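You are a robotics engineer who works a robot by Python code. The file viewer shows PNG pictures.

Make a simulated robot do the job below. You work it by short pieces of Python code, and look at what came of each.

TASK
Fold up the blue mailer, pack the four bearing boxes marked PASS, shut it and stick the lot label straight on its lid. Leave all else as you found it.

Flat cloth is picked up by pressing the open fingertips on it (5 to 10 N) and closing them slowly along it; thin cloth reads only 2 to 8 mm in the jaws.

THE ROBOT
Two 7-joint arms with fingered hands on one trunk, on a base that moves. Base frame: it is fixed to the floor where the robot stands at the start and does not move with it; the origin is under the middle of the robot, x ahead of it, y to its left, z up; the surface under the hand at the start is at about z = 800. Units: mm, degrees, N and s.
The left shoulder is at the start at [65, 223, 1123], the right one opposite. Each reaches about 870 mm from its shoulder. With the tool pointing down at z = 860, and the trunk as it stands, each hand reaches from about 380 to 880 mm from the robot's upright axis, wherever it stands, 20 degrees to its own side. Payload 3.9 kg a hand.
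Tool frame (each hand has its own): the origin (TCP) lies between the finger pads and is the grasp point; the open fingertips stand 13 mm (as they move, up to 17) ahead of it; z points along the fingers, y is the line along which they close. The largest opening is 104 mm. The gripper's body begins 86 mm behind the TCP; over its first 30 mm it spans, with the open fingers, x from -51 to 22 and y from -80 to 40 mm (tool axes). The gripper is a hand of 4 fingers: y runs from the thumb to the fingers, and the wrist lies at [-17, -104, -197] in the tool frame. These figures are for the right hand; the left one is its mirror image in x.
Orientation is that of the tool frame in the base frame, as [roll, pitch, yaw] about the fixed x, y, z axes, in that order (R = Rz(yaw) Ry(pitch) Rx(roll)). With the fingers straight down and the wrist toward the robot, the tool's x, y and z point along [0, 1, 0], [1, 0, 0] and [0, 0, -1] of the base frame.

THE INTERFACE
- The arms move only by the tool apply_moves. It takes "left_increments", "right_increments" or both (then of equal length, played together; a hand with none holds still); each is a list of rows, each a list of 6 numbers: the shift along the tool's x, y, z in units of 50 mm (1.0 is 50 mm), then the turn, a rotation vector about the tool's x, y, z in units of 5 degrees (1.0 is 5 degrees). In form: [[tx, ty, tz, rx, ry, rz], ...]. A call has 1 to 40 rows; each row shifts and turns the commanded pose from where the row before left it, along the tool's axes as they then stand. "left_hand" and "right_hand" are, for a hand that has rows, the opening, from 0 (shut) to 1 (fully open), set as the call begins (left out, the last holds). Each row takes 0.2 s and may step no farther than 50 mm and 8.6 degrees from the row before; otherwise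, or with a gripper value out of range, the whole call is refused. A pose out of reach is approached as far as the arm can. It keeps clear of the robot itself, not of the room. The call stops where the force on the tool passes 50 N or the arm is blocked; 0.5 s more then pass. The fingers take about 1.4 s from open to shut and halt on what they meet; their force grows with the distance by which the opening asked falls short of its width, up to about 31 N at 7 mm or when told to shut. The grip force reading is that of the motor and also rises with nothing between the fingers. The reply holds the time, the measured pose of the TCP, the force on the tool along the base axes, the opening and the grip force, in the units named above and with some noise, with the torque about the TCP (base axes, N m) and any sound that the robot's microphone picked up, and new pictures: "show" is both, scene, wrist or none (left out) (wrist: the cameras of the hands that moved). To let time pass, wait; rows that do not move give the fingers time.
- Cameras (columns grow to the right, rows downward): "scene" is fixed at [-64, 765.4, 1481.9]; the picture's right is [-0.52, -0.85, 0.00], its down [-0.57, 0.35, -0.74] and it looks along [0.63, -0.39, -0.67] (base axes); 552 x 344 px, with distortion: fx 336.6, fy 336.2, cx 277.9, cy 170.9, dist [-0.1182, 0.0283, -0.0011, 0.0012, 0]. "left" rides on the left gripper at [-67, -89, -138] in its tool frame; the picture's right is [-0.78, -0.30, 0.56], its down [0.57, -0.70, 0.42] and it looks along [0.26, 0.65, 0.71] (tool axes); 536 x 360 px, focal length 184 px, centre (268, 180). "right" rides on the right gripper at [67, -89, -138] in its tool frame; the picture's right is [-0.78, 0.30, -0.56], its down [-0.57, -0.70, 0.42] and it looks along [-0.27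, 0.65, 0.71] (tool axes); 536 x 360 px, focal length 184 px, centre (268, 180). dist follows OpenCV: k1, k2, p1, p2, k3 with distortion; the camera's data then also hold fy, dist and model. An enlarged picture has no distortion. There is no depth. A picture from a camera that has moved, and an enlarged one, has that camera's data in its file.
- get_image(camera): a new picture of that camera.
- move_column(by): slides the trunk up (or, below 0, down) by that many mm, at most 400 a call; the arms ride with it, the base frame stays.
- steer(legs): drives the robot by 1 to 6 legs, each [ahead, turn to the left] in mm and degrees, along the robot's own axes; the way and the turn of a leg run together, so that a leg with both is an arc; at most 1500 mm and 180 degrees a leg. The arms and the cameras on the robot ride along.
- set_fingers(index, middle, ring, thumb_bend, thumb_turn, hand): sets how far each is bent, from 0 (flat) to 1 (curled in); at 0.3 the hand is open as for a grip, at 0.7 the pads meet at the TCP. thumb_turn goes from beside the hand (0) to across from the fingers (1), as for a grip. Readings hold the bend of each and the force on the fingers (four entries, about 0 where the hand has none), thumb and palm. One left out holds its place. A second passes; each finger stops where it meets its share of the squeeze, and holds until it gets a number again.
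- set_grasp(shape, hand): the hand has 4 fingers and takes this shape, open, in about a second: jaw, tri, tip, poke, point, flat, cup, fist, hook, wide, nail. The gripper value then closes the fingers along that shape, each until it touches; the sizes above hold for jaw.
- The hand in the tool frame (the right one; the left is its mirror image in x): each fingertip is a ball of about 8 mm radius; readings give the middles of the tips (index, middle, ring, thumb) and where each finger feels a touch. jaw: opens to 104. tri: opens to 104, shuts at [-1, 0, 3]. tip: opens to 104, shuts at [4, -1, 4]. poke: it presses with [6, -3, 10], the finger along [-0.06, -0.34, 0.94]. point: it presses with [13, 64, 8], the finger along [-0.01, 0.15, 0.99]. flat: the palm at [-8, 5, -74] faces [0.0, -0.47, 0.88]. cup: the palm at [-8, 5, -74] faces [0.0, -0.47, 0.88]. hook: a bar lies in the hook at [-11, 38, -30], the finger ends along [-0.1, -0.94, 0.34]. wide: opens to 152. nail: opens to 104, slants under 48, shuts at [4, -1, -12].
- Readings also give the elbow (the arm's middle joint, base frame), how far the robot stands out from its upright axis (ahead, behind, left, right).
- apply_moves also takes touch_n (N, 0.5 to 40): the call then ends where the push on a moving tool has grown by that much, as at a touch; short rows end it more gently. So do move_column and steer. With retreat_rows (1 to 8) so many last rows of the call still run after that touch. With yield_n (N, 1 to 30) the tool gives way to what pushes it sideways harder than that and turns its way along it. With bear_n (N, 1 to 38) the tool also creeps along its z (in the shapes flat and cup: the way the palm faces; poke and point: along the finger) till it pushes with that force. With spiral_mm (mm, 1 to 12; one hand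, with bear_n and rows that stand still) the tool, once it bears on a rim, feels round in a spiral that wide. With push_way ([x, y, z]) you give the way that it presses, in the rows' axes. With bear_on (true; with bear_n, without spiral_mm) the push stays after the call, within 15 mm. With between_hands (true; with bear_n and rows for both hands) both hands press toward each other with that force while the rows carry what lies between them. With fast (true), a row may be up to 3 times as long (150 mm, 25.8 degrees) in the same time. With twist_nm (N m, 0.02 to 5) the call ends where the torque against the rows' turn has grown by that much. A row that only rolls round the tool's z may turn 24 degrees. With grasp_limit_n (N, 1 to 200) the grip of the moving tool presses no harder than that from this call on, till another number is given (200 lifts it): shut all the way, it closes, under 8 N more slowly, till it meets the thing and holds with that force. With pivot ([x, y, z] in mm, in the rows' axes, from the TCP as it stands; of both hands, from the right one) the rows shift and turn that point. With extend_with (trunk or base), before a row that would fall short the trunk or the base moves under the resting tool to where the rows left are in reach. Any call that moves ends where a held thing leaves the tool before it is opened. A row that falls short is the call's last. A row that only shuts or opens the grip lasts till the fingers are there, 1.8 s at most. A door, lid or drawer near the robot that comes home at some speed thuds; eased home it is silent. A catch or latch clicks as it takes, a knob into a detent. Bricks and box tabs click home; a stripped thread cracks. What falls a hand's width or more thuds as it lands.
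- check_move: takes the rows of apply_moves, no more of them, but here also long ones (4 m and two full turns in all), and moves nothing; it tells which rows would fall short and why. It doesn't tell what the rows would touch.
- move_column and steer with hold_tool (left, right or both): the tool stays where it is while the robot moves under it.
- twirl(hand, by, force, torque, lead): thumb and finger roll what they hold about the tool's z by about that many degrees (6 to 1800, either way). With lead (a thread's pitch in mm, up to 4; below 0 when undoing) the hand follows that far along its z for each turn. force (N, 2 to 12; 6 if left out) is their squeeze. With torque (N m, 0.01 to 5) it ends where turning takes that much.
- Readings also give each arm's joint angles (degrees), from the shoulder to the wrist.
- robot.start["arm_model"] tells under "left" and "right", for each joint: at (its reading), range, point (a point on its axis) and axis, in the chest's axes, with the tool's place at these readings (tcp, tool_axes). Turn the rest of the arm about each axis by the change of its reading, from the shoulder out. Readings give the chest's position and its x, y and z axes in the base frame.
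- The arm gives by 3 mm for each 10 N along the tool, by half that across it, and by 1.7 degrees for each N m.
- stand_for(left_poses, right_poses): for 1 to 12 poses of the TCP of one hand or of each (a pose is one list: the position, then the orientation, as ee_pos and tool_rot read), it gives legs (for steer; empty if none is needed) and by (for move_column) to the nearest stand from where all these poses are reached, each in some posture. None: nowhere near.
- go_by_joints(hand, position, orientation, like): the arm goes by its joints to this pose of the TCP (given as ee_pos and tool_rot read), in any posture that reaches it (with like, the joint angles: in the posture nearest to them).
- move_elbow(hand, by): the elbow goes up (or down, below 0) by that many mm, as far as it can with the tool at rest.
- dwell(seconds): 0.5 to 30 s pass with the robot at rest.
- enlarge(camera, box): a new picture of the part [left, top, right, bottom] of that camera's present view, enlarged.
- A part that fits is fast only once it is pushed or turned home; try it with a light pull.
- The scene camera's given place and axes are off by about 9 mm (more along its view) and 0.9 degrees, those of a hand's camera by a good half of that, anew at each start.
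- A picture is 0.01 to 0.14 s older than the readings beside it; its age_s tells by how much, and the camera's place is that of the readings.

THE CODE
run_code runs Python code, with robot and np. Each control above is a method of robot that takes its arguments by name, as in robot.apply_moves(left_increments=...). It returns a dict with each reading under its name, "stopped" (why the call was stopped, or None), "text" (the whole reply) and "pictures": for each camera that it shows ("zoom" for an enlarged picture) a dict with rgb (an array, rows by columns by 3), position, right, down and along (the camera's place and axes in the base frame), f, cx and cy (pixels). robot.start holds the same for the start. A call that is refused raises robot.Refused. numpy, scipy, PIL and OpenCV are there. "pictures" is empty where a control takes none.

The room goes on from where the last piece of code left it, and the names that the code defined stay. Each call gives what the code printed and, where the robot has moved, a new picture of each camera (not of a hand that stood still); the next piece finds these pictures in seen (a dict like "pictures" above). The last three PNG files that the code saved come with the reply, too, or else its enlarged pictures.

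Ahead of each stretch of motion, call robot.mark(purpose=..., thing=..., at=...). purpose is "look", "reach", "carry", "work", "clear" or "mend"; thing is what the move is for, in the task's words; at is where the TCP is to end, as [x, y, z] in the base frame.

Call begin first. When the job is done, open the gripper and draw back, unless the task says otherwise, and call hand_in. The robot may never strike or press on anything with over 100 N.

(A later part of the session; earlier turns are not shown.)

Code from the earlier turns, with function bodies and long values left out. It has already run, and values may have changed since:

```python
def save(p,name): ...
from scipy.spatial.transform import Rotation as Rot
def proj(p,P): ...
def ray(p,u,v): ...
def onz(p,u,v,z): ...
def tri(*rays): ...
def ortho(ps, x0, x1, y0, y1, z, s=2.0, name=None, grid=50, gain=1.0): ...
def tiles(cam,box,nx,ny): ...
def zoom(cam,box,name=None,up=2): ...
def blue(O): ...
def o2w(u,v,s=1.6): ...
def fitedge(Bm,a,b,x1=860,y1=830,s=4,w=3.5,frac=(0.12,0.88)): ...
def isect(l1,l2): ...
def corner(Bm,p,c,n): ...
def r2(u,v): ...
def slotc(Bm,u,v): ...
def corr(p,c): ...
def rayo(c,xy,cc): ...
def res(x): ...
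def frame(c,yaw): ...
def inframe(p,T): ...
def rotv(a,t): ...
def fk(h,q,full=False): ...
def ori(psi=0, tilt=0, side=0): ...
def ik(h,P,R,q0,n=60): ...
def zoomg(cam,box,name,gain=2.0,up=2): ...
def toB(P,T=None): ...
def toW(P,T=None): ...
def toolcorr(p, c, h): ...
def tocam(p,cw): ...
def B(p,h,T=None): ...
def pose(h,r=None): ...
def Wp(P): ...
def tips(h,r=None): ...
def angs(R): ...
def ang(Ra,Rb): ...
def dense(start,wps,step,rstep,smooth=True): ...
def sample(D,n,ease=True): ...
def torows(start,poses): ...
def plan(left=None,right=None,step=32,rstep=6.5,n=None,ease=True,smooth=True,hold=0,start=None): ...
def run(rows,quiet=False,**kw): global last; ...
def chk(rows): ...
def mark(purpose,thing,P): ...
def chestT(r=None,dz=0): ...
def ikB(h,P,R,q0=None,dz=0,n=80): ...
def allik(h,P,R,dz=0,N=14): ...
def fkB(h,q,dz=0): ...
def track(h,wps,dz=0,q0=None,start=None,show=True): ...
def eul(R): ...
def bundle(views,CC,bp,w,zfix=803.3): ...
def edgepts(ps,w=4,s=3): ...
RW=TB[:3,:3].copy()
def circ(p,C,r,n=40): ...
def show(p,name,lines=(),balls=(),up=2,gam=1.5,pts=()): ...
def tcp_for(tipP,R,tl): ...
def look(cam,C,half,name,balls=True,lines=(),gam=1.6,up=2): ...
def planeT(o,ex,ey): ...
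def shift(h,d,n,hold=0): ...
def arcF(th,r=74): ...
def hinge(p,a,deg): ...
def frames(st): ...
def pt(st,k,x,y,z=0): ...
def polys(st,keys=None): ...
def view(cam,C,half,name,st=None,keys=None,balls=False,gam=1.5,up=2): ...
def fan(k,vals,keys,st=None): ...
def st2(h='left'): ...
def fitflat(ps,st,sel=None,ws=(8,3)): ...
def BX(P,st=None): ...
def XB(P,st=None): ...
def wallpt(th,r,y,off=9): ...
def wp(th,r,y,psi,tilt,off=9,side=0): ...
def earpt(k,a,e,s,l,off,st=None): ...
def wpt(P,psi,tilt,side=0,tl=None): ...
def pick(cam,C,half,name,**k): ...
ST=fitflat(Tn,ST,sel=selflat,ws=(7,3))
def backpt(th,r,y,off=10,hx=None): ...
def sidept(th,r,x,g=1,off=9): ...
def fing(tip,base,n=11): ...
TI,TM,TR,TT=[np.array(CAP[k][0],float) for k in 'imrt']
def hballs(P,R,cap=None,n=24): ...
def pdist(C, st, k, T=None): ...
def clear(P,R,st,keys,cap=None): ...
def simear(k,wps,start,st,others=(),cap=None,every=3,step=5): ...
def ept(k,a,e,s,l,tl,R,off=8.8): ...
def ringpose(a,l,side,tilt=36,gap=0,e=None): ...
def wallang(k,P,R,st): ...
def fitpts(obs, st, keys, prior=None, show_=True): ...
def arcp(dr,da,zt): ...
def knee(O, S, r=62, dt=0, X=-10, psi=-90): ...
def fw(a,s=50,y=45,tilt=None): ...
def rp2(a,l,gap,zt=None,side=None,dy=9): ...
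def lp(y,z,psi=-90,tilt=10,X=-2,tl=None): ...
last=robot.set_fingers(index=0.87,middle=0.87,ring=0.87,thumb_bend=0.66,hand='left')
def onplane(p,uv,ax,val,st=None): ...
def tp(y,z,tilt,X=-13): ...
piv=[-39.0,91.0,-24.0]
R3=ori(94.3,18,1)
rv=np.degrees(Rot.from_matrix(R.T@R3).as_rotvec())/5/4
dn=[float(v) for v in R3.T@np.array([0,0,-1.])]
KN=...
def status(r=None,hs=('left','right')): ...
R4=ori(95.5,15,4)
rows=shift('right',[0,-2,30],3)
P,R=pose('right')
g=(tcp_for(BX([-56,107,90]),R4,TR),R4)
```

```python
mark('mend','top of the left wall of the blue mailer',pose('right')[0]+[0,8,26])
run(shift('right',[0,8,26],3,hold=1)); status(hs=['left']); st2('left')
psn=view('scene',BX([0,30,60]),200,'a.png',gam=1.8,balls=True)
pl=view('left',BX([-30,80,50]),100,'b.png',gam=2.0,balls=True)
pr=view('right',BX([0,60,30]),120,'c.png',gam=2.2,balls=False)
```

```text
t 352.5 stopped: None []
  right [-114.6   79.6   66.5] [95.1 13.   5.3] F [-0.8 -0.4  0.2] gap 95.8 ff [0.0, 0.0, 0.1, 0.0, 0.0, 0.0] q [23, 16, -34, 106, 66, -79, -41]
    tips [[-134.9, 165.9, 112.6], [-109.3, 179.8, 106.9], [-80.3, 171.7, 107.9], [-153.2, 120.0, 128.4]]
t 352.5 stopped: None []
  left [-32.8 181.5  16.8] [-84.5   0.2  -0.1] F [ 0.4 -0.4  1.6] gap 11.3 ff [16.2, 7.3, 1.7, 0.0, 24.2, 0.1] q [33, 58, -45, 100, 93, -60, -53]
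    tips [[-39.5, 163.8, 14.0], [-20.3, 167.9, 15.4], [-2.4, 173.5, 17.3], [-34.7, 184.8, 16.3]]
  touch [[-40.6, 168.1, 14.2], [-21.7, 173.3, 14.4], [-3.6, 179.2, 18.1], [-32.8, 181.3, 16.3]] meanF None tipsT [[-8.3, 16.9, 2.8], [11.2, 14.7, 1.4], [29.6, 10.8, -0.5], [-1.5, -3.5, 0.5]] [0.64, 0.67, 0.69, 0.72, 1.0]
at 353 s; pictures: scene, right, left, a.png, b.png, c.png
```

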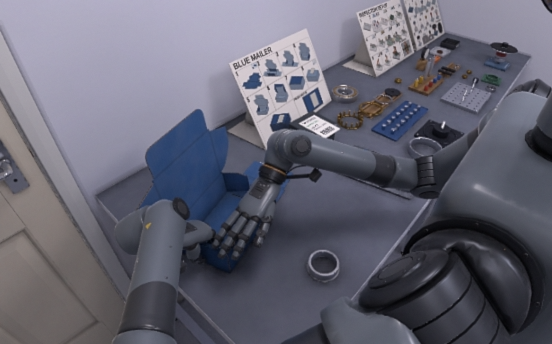

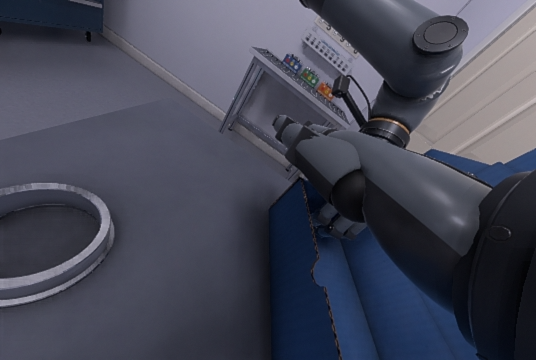

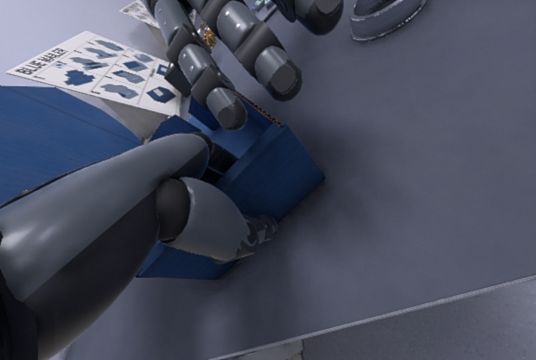

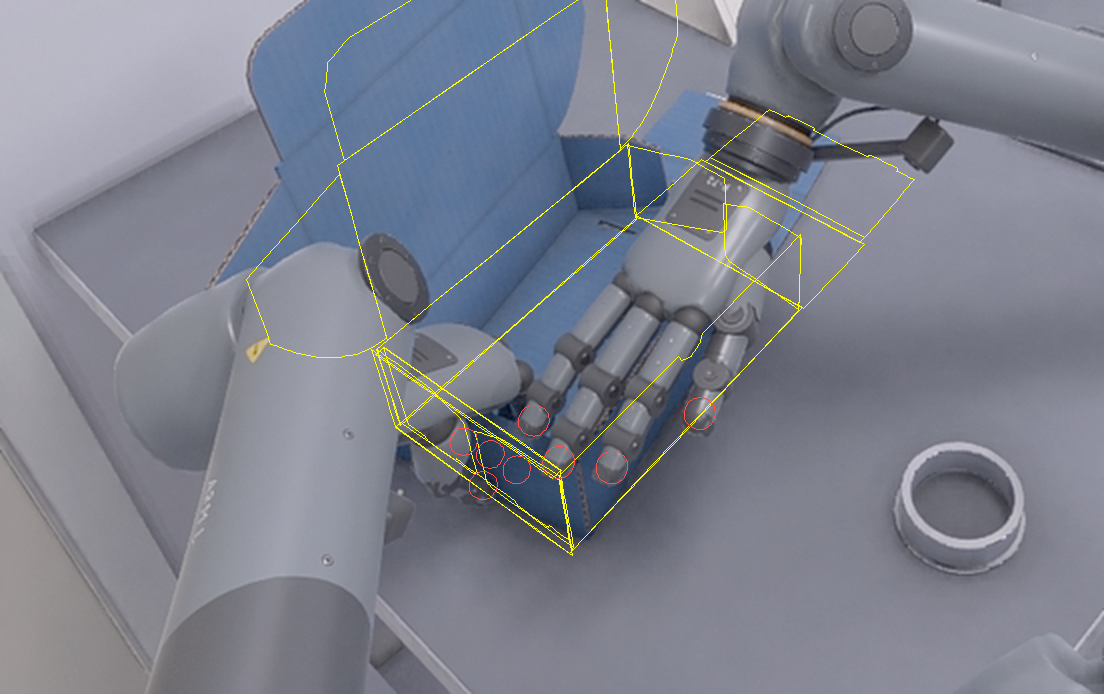

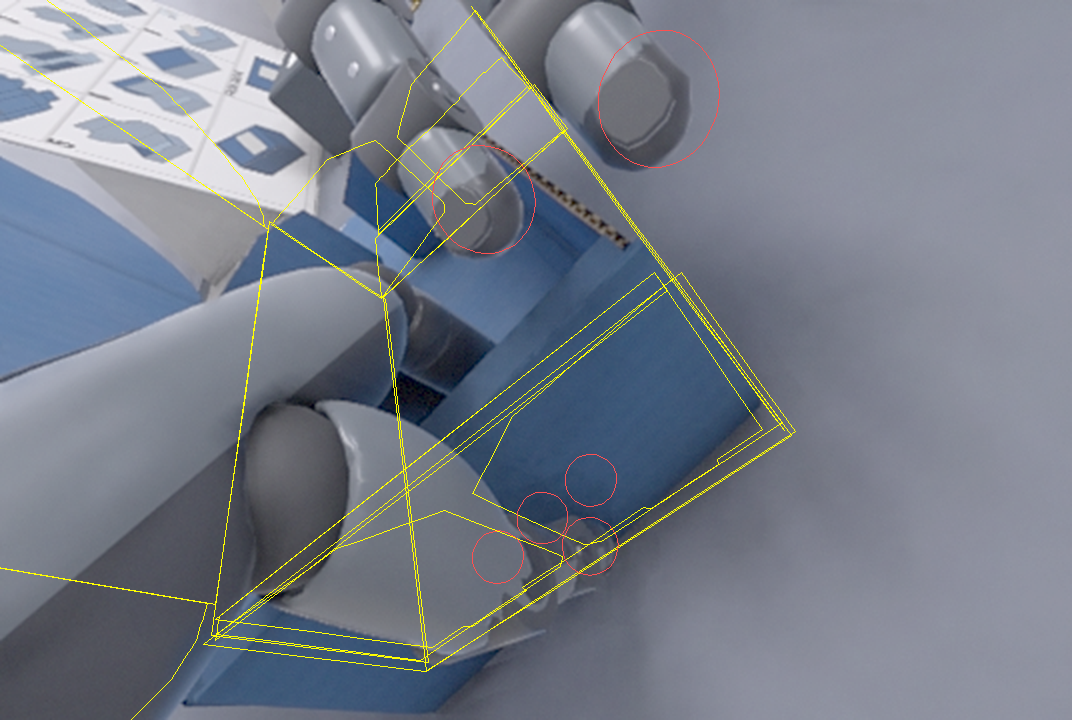

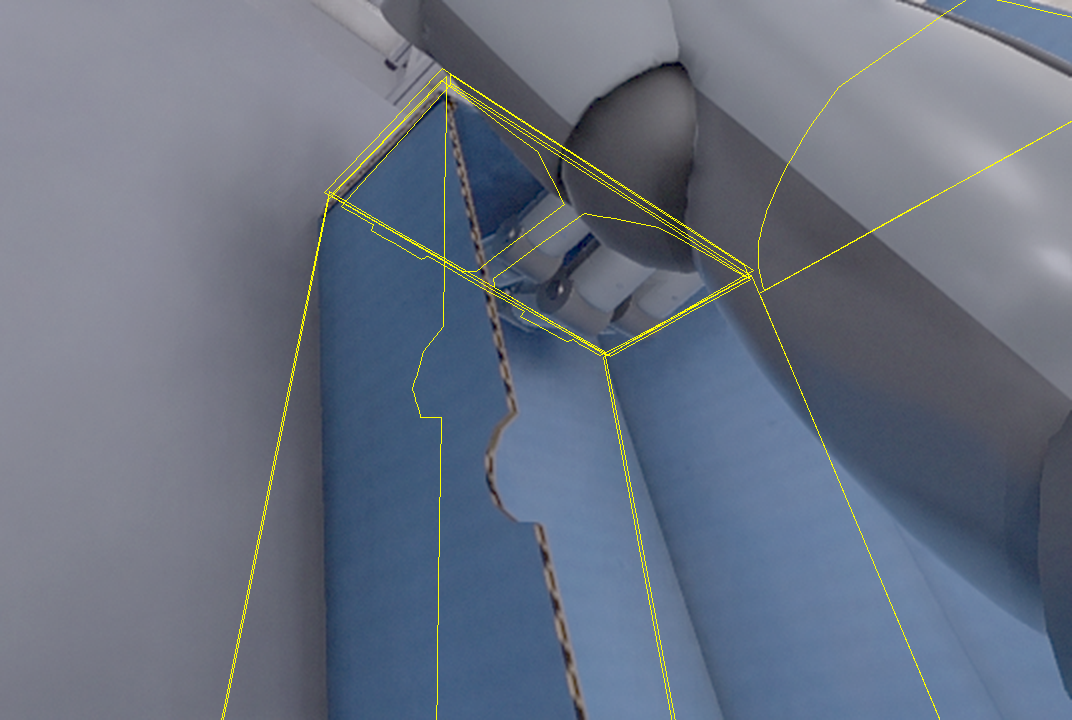

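```python
o=[(pl,(765,400),'OL',(-74.5,115,-1.5)),(pl,(435,712),'OL',(74.5,115,-1.5)),(pl,(630,243),'F',(-147,112)),(psn,(578,209),'base',(73,-112,0)),(psn,(559,135),'Bk',(146.5,-112)),(psn,(277,166),'Lid',(287.5,103.5)),(psn,(592,538),'OL',(-74.5,115,-1.5)),(psn,(598,220),'base',(52,-106.4,0)),(pr,(449,92),'F',(-147,112)),(pr,(516,412),'F',(-147,11)),(pr,(537,523),'F',(-147,-11)),(pr,(323,215),'OL',(-74.5,115,-1.5))]
S=fitpts(o,{**ST,'yaw':16,'x':8,'Bk':82},['x','y','yaw','F','Bk']); ST.update(S)
pr2=look('right',BX([-30,106,2]),26,'c.png',gam=2.8,balls=False)
look('right',BX([20,106,2]),40,'b.png',gam=2.8,balls=False)
look('scene',BX([-65,112,72]),25,'a.png',balls=False,gam=2.0)
```

```text
{'x': 7.7, 'y': 70.8, 'yaw': 16.2, 'F': 90.4, 'Bk': 82.3} res [1.7 0.5 1.6 0.5 3.3 0.4 3.1 2.  3.4 0.4 0.6 0.9]
at 353 s; pictures: c.png, b.png, a.png
```

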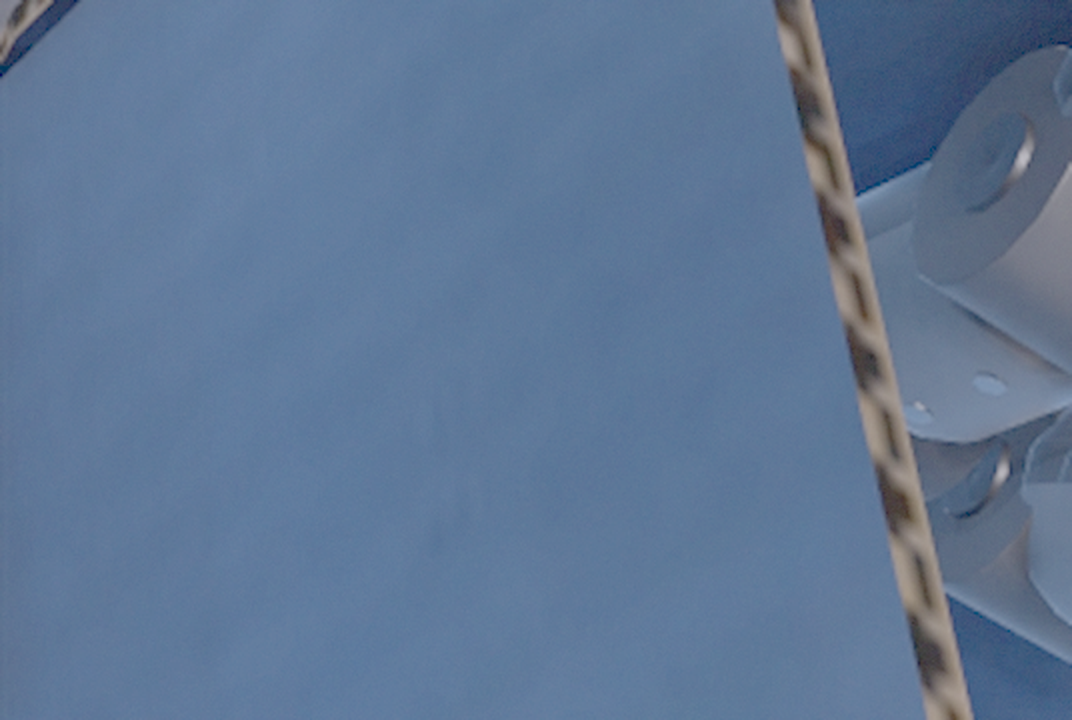

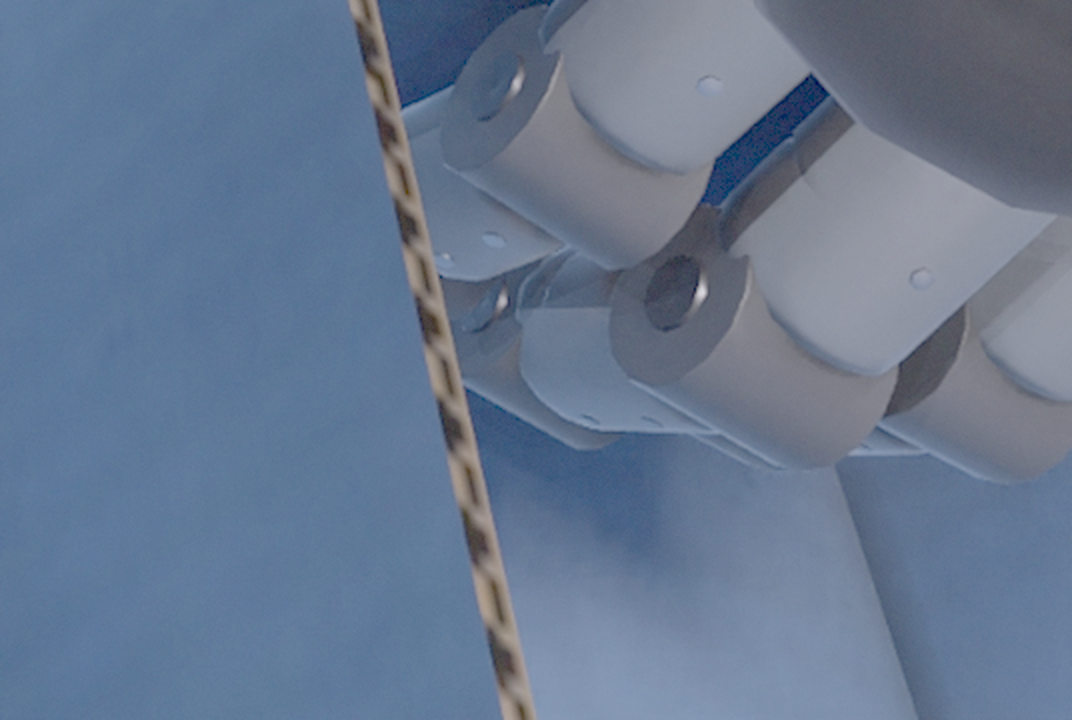

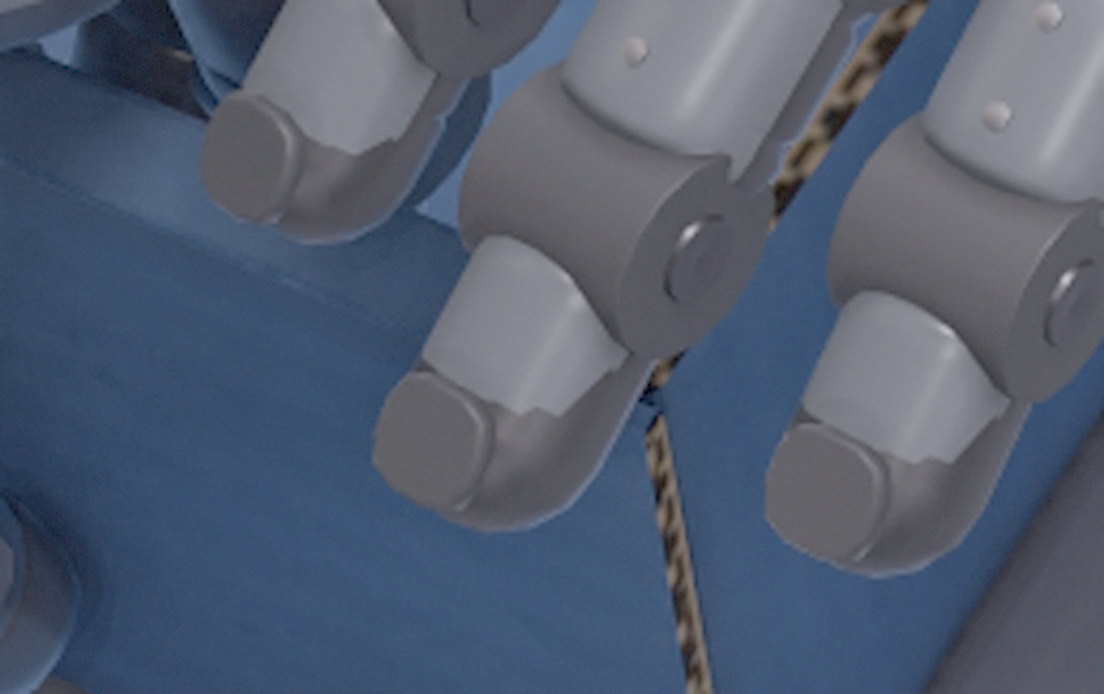

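```python
R4=ori(100,2,9)
g=(tcp_for(BX([-58,107,94]),R4,TR),R4)
rows=plan(right=[g],step=15,rstep=4,hold=1); r=chk(rows)
if 'every row' in r['text']:
    mark('reach','top of the left wall of the blue mailer',g[0]); run(rows); CR=g; print(np.round([XB(t) for t in tips('right')],1))
    ST.update(SL=55,IL=125)
    psn=look('scene',BX([-58,108,80]),25,'a.png',balls=True,gam=2.0,lines=polys(ST,['SL']))
    pl=look('left',BX([-58,108,82]),25,'b.png',balls=True,gam=2.2,lines=polys(ST,['SL']))
```

```text
every row is in reach
right fingertips at the last pose, as now bent (base frame): [[318.0, 625.0, 907.0], [337.0, 647.0, 898.0], [366.0, 652.0, 898.0], [319.0, 580.0, 932.0]]
t 354.0 stopped: None []
  right [-103.2   54.4   72.5] [99.9  2.2  9.1] F [-0.5  0.4  0. ] gap 95.8 ff [0.1, 0.1, 0.0, 0.0, 0.0, 0.0] q [32, 17, -36, 100, 69, -90, -38]
    tips [[-131.5, 145.5, 102.3], [-107.7, 160.6, 92.8], [-78.0, 155.8, 93.8], [-144.1, 101.9, 127.4]]
[[-112.7  110.6  102.3]
 [ -85.7  118.4   92.8]
 [ -58.5  105.5   93.8]
 [-137.    72.2  127.4]]
at 354 s; pictures: scene, right, a.png, b.png
```

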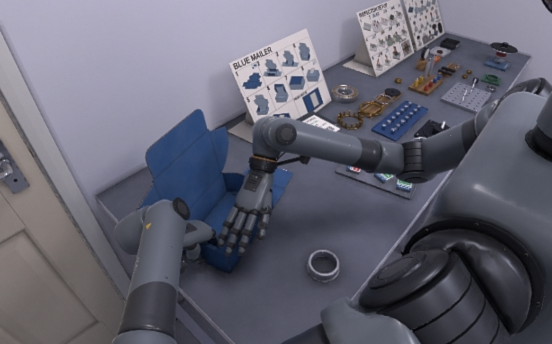

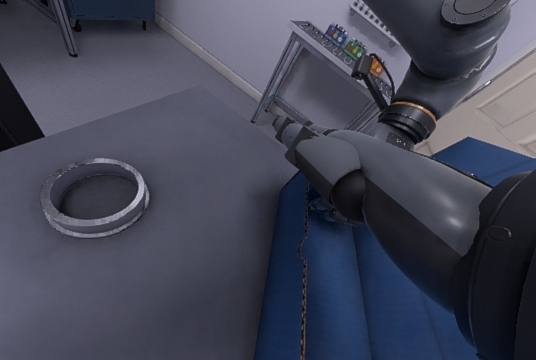

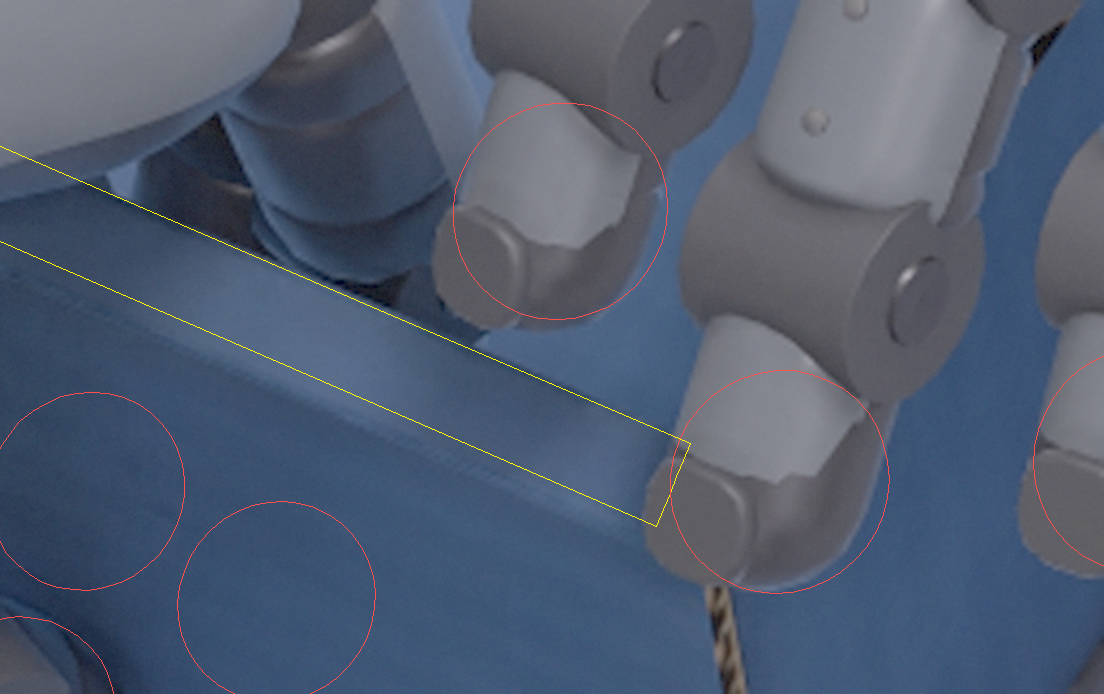

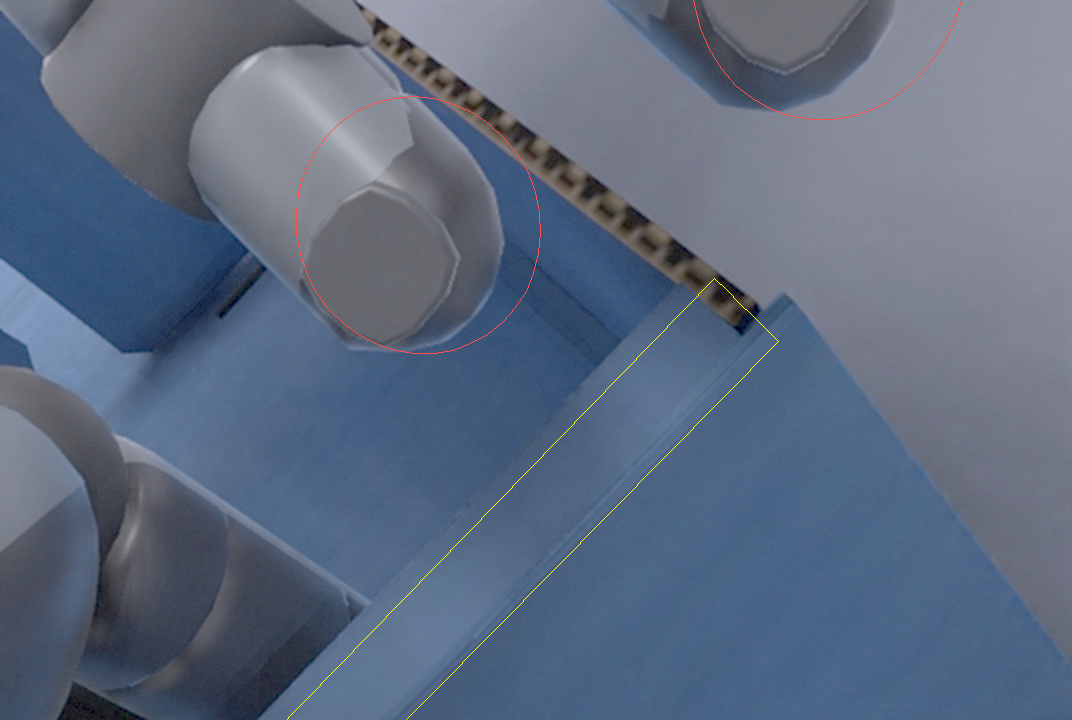

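```python
P,R=pose('right'); dn=[float(v) for v in R.T@np.array([0,0,-1.])]
d=BX([0,2.5,0])-BX([0,0,0])
mark('work','top of the left wall of the blue mailer',P+d+[0,0,-14])
rows=plan(right=[(P+d+[0,0,-4],R),(P+d+[0,0,-18],R)],n=4,ease=False)
run(rows,touch_n=5); st2('right'); print(np.round(XB(tips('right')[2]),1))
run({'left_increments':[[0.]*6]*2},left_hand=0.0,grasp_limit_n=7)
run({'right_increments':[[0.]*6]*9},bear_n=26,push_way=dn); st2('right'); print(np.round(XB(tips('right')[2]),1)); status(hs=['left'])
psn=look('scene',BX([-58,108,80]),25,'a.png',balls=True,gam=2.0,lines=polys(ST,['SL']))
pl=look('left',BX([-58,108,78]),25,'b.png',balls=False,gam=2.2)
view('scene',BX([0,30,60]),200,'c.png',gam=1.8,balls=True)
```

```text
t 355.7 stopped: stopped in row 4 (right hand): the force on the tool changed by as much as was asked; the commanded pose now lies on the row's line, as far along as the tool got ["stopped in row 4 (right hand): the force on the tool changed by as much as was asked; the commanded pose now lies on the row's line, as far along as the tool got"]
  right [-103.7   57.7   59.3] [100.    2.7   8.8] F [-0.   0.5  3.1] gap 95.8 ff [0.0, 0.0, 2.9, 0.0, 0.0, 0.1] q [31, 16, -37, 99, 68, -88, -40]
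    tips [[-132.1, 148.5, 89.9], [-108.3, 163.7, 80.6], [-78.7, 161.4, 82.9], [-144.8, 104.7, 114.5]]
  touch [None, None, [-77.6, 158.1, 77.0], None] meanF None tipsT [[16.8, 95.6, -23.9], [-10.4, 106.2, -18.2], [-38.5, 99.1, -25.2], [40.4, 55.7, -47.1]] [0.0, 0.0, 0.0, 0.7, 0.0]
[-57.6 111.1  82.9]
t 356.6 stopped: None []
  left [-32.2 180.9  17.7] [-84.3   0.2  -0.1] F [ 1.1 -1.6  0.5] gap 13.2 ff [4.8, 2.6, 0.0, 0.0, 5.8, 0.1] q [33, 58, -45, 101, 93, -60, -53]
    tips [[-38.2, 162.5, 14.8], [-19.6, 167.4, 16.3], [0.0, 172.5, 18.1], [-32.6, 187.4, 16.7]]
t 358.9 stopped: None []
  right [-105.3   62.4   39.7] [101.1   5.7   6.9] F [-2.4  4.2 20.5] gap 95.8 ff [0.1, 0.5, 19.3, 0.0, 0.1, 0.1] q [29, 16, -37, 97, 68, -84, -46]
    tips [[-135.6, 151.0, 74.7], [-111.7, 167.0, 66.9], [-81.1, 167.9, 76.4], [-148.2, 105.7, 96.5]]
  touch [None, [-100.6, 154.8, 73.7], [-79.7, 164.4, 75.1], None] meanF [-1.37  1.47 13.58] tipsT [[16.8, 95.6, -23.9], [-10.4, 106.2, -18.2], [-39.3, 102.5, -31.7], [40.4, 55.7, -47.1]] [0.0, 0.0, 0.0, 0.7, 0.0]
[-58.1 118.   76.4]
t 358.9 stopped: None []
  left [-33.7 182.2  17.8] [-84.3   0.2   0. ] F [ 3.5 -3.1 -0.4] gap 12.8 ff [4.0, 1.8, 0.0, 0.0, 2.4, 0.0] q [33, 58, -45, 100, 93, -60, -53]
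    tips [[-39.7, 163.8, 14.9], [-21.0, 167.7, 14.9], [-1.5, 173.7, 18.2], [-34.5, 187.7, 15.1]]
at 359 s; pictures: scene, right, a.png, b.png, c.png
```

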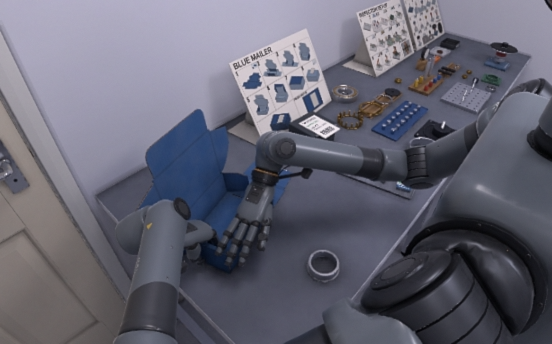

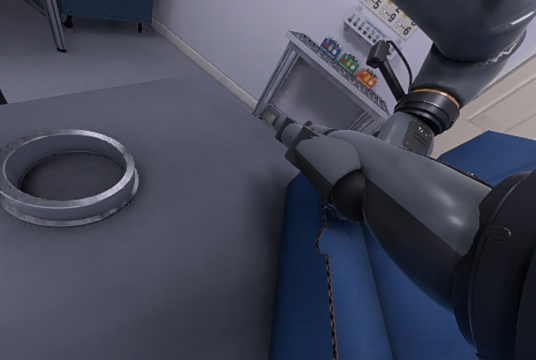

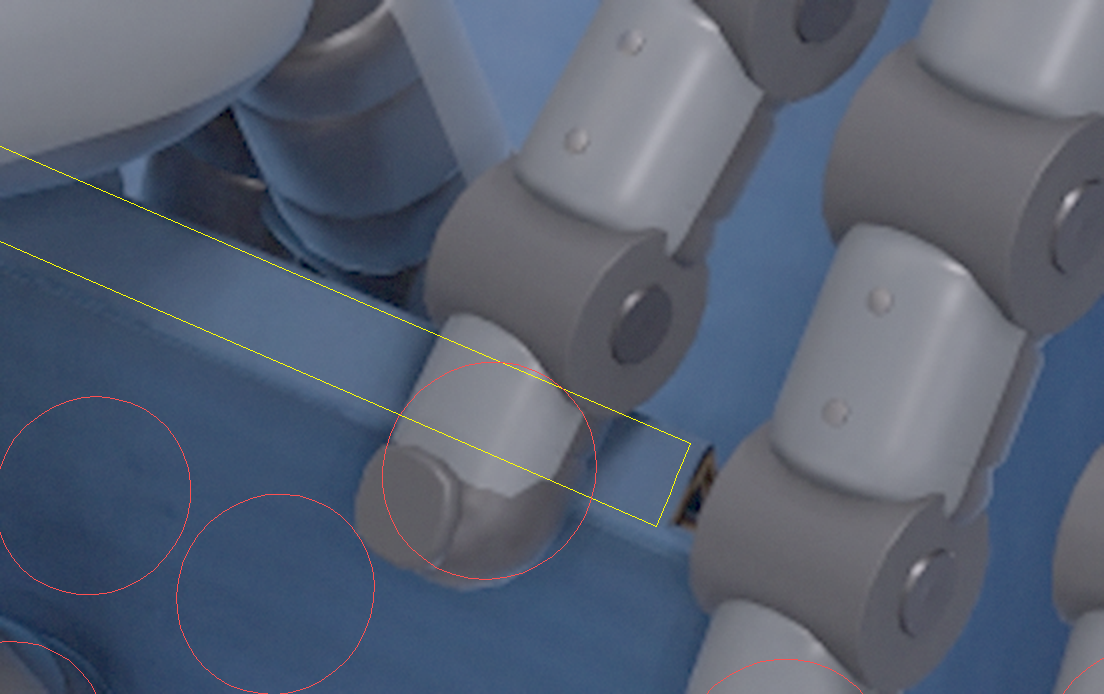

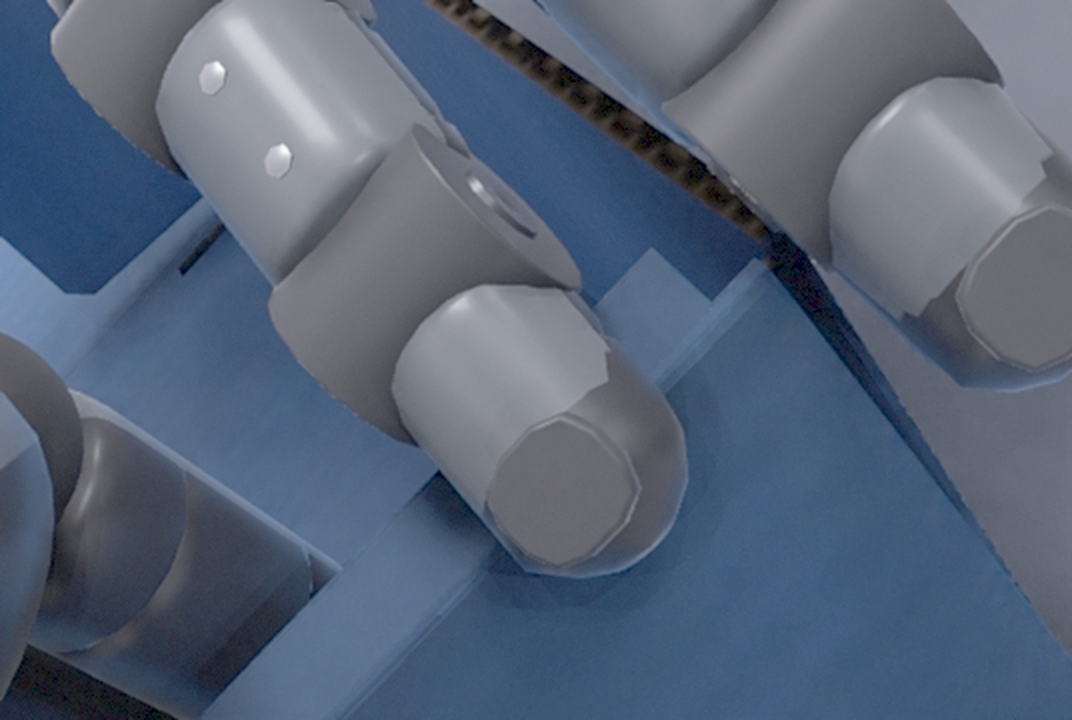

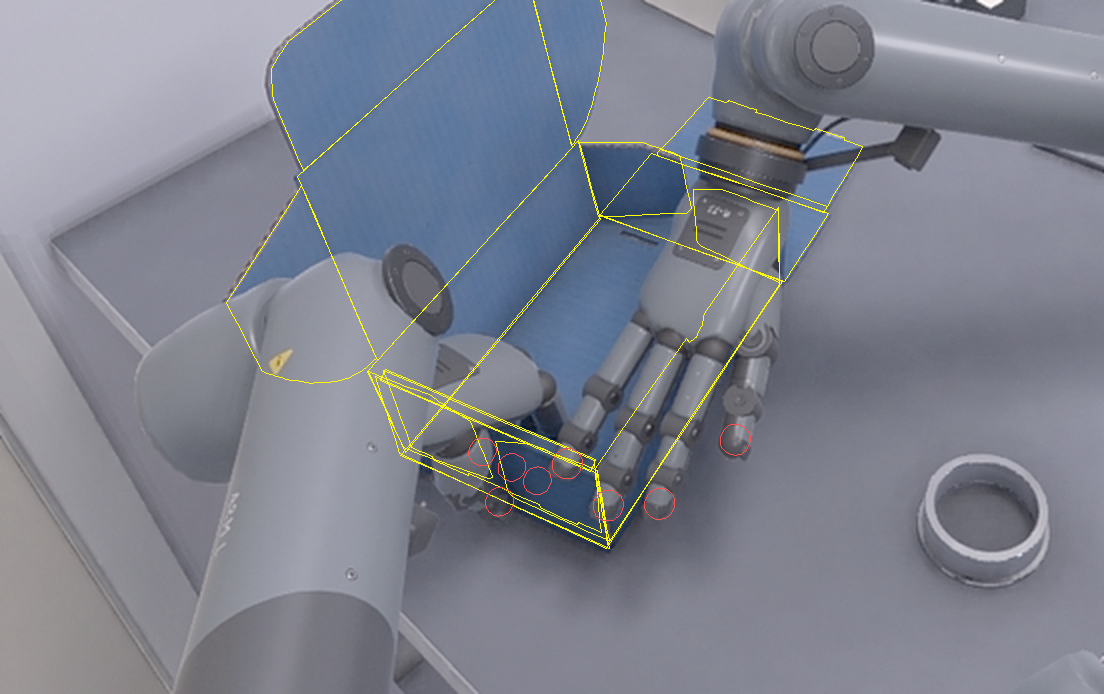

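```python
print(ST)
status()
print(last['text'])
```

```text
{'x': np.float64(7.655376524266873), 'y': np.float64(70.77796332486554), 'yaw': np.float64(16.2096506788782), 'F': np.float64(90.43815395529955), 'Bk': np.float64(82.31663926291483), 'Lid': 1, 'Tk': 0, 'eFL': 90, 'eFR': 84, 'eBL': 90, 'eBR': 68, 'OL': 90, 'OR': 0, 'SL': 55, 'SR': 0, 'IL': 125, 'IR': 0, 'DL': 0, 'DR': 0}
t 358.9 stopped: None []
  left [-33.7 182.2  17.8] [-84.3   0.2   0. ] F [ 3.5 -3.1 -0.4] gap 12.8 ff [4.0, 1.8, 0.0, 0.0, 2.4, 0.0] q [33, 58, -45, 100, 93, -60, -53]
    tips [[-39.7, 163.8, 14.9], [-21.0, 167.7, 14.9], [-1.5, 173.7, 18.2], [-34.5, 187.7, 15.1]]
  right [-105.3   62.4   39.7] [101.1   5.7   6.9] F [-2.4  4.2 20.5] gap 95.8 ff [0.1, 0.5, 19.3, 0.0, 0.1, 0.1] q [29, 16, -37, 97, 68, -84, -46]
    tips [[-135.6, 151.0, 74.7], [-111.7, 167.0, 66.9], [-81.1, 167.9, 76.4], [-148.2, 105.7, 96.5]]
time: 358.9
left_ee_pos: [400.1, 690.0, 821.2]
left_tool_rot: [179.8, 0.0, 23.8]
left_wrist_force: [4.3, -1.9, -0.4]
left_mean force: [2.81, -0.97, 0.27]
left_torque: [0.02, 0.01, 0.04]
left_finger_gap: 12.8
left_grip_force: 6.7
left_shape: jaw
left_bend: [0.63, 0.66, 0.67, 0.72, 1.0]
left_finger forces: [4.0, 1.8, 0.0, 0.0, 2.4, 0.0]
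left_fingertips: [[-7.8, 17.7, 2.9], [11.2, 15.6, 2.9], [31.2, 11.6, -0.4], [-0.3, -5.6, 2.6]]
left_touch: [[-9.3, 11.7, 2.8], [9.8, 9.6, 3.2], -, [0.0, 1.2, 1.9]]
left_joint angles: [32.8, 57.9, -45.3, 100.5, 92.8, -59.5, -52.9]
left_elbow: [32.5, 845.8, 1089.1]
right_ee_pos: [369.3, 553.9, 843.1]
right_tool_rot: [174.3, -6.9, -150.8]
right_wrist_force: [-3.6, 3.2, 20.5]
right_mean force: [-1.76, 0.97, 13.58]
right_torque: [1.98, 0.03, 0.3]
right_finger_gap: 95.8
right_grip_force: 0.0
right_shape: flat
right_bend: [0.0, 0.0, 0.0, 0.7, 0.0]
right_finger forces: [0.1, 0.5, 19.3, 0.0, 0.1, 0.1]
right_fingertips: [[16.8, 95.6, -23.9], [-10.4, 106.2, -18.2], [-39.3, 102.5, -31.7], [40.4, 55.7, -47.1]]
right_touch: [-, [-18.1, 93.0, -27.4], [-40.1, 98.7, -30.9], -]
right_joint angles: [29.1, 16.3, -37.2, 97.2, 68.5, -83.6, -45.5]
right_elbow: [268.8, 175.2, 979.8]
right joints allow a turn about the tool's z of: [110.0, -140.0]
trunk travel left (down, up): [-666.0, 274.0]
robot x, y, heading: [-40.2, 358.4, 18.1]
stands out: [580.0, 240.0, 519.0, 344.0]
chest position: [-43.0, 358.1, 1212.9]
chest axes: [[0.9499, 0.3126, 0.0017], [-0.3126, 0.9499, 0.0002], [-0.0015, -0.0007, 1.0]]
at 359 s; pictures: none, as the robot has not moved
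```

```python
import inspect
from PIL import Image
ims=[]
for c in ['scene','left','right']:
    r=robot.get_image(camera=c)
    p=r['pictures'][c]
    Image.fromarray(p['rgb']).resize((p['rgb'].shape[1]*2,p['rgb'].shape[0]*2),Image.LANCZOS).save(f'cur_{c}.png')
```

```text
at 359 s; pictures: cur_scene.png, cur_left.png, cur_right.png
```

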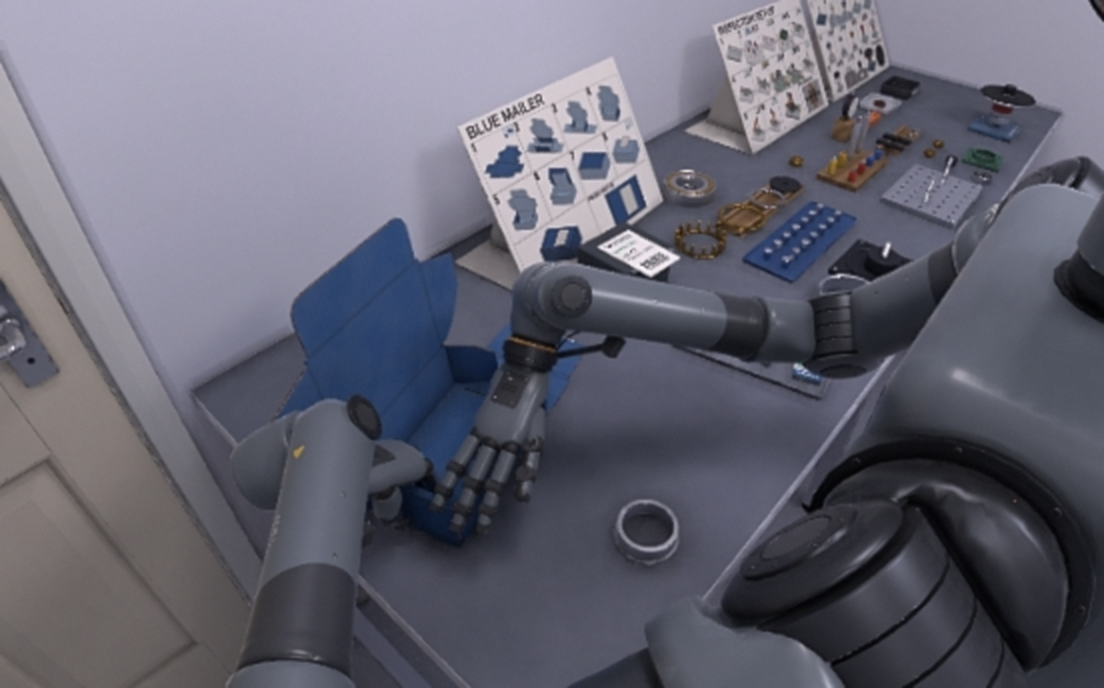

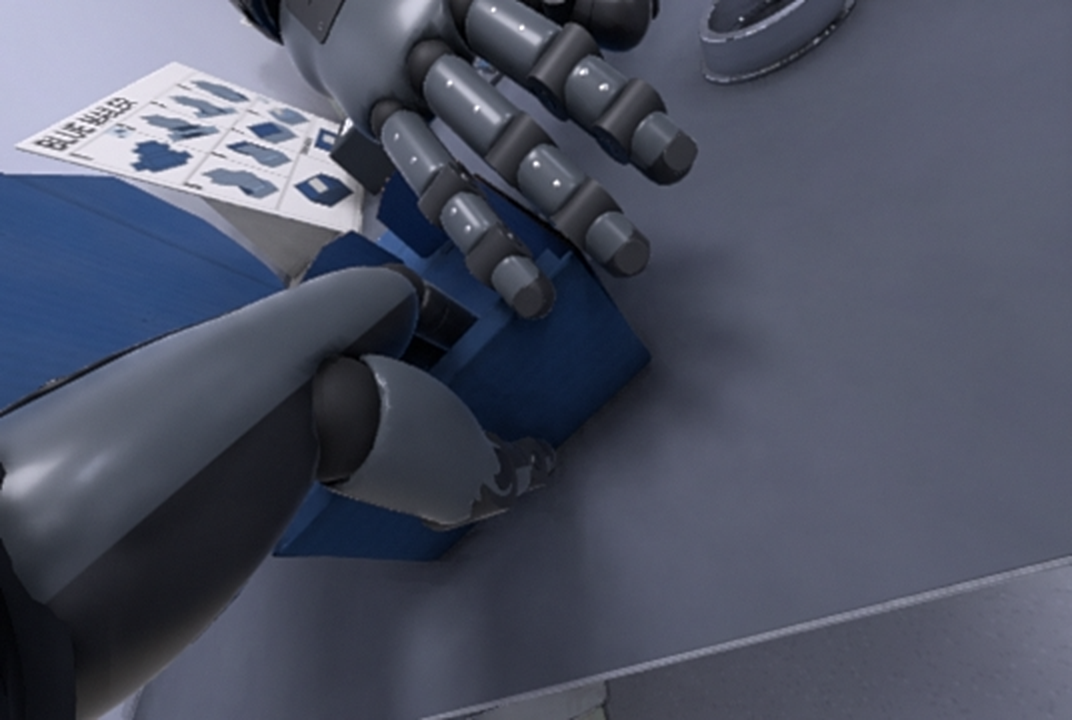

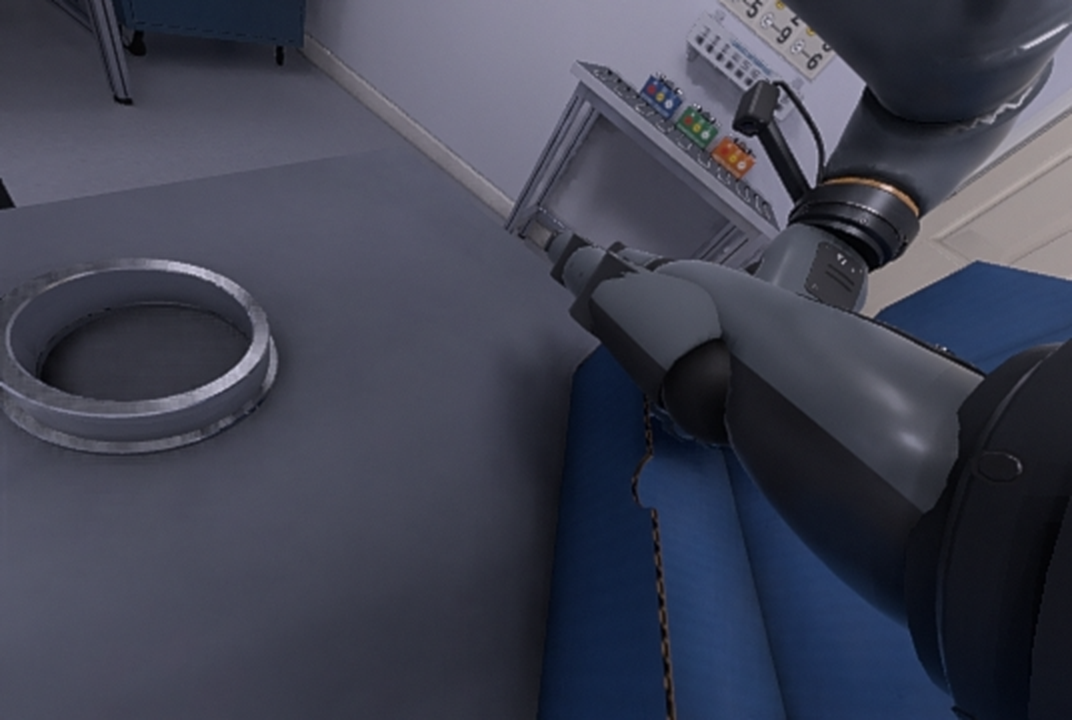

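```python
p1=look('left',BX([-70,112,76]),22,'a.png',balls=False,gam=1.7)
p2=look('right',BX([-80,-20,72]),20,'b.png',balls=False,gam=1.5)
p3=look('scene',BX([-60,112,60]),60,'c.png',balls=False,gam=1.7)
print(p1['position'],p1['f'],p1['rgb'].shape,p2['position'],p2['f'])
print(XB(p1['position']),XB(p2['position']),XB(p3['position']))
```

```text
[-105.86274681  254.38346704  148.78879867] 943.7 (360, 536, 3) [-135.77741289  -47.12731085  171.15000469] 1125.1
[-57.75140136 207.99548303 148.78879867] [-170.64445316  -73.17847609  171.15000469] [-350.45036037  450.39067413  688.67574499]
at 359 s; pictures: a.png, b.png, c.png
```

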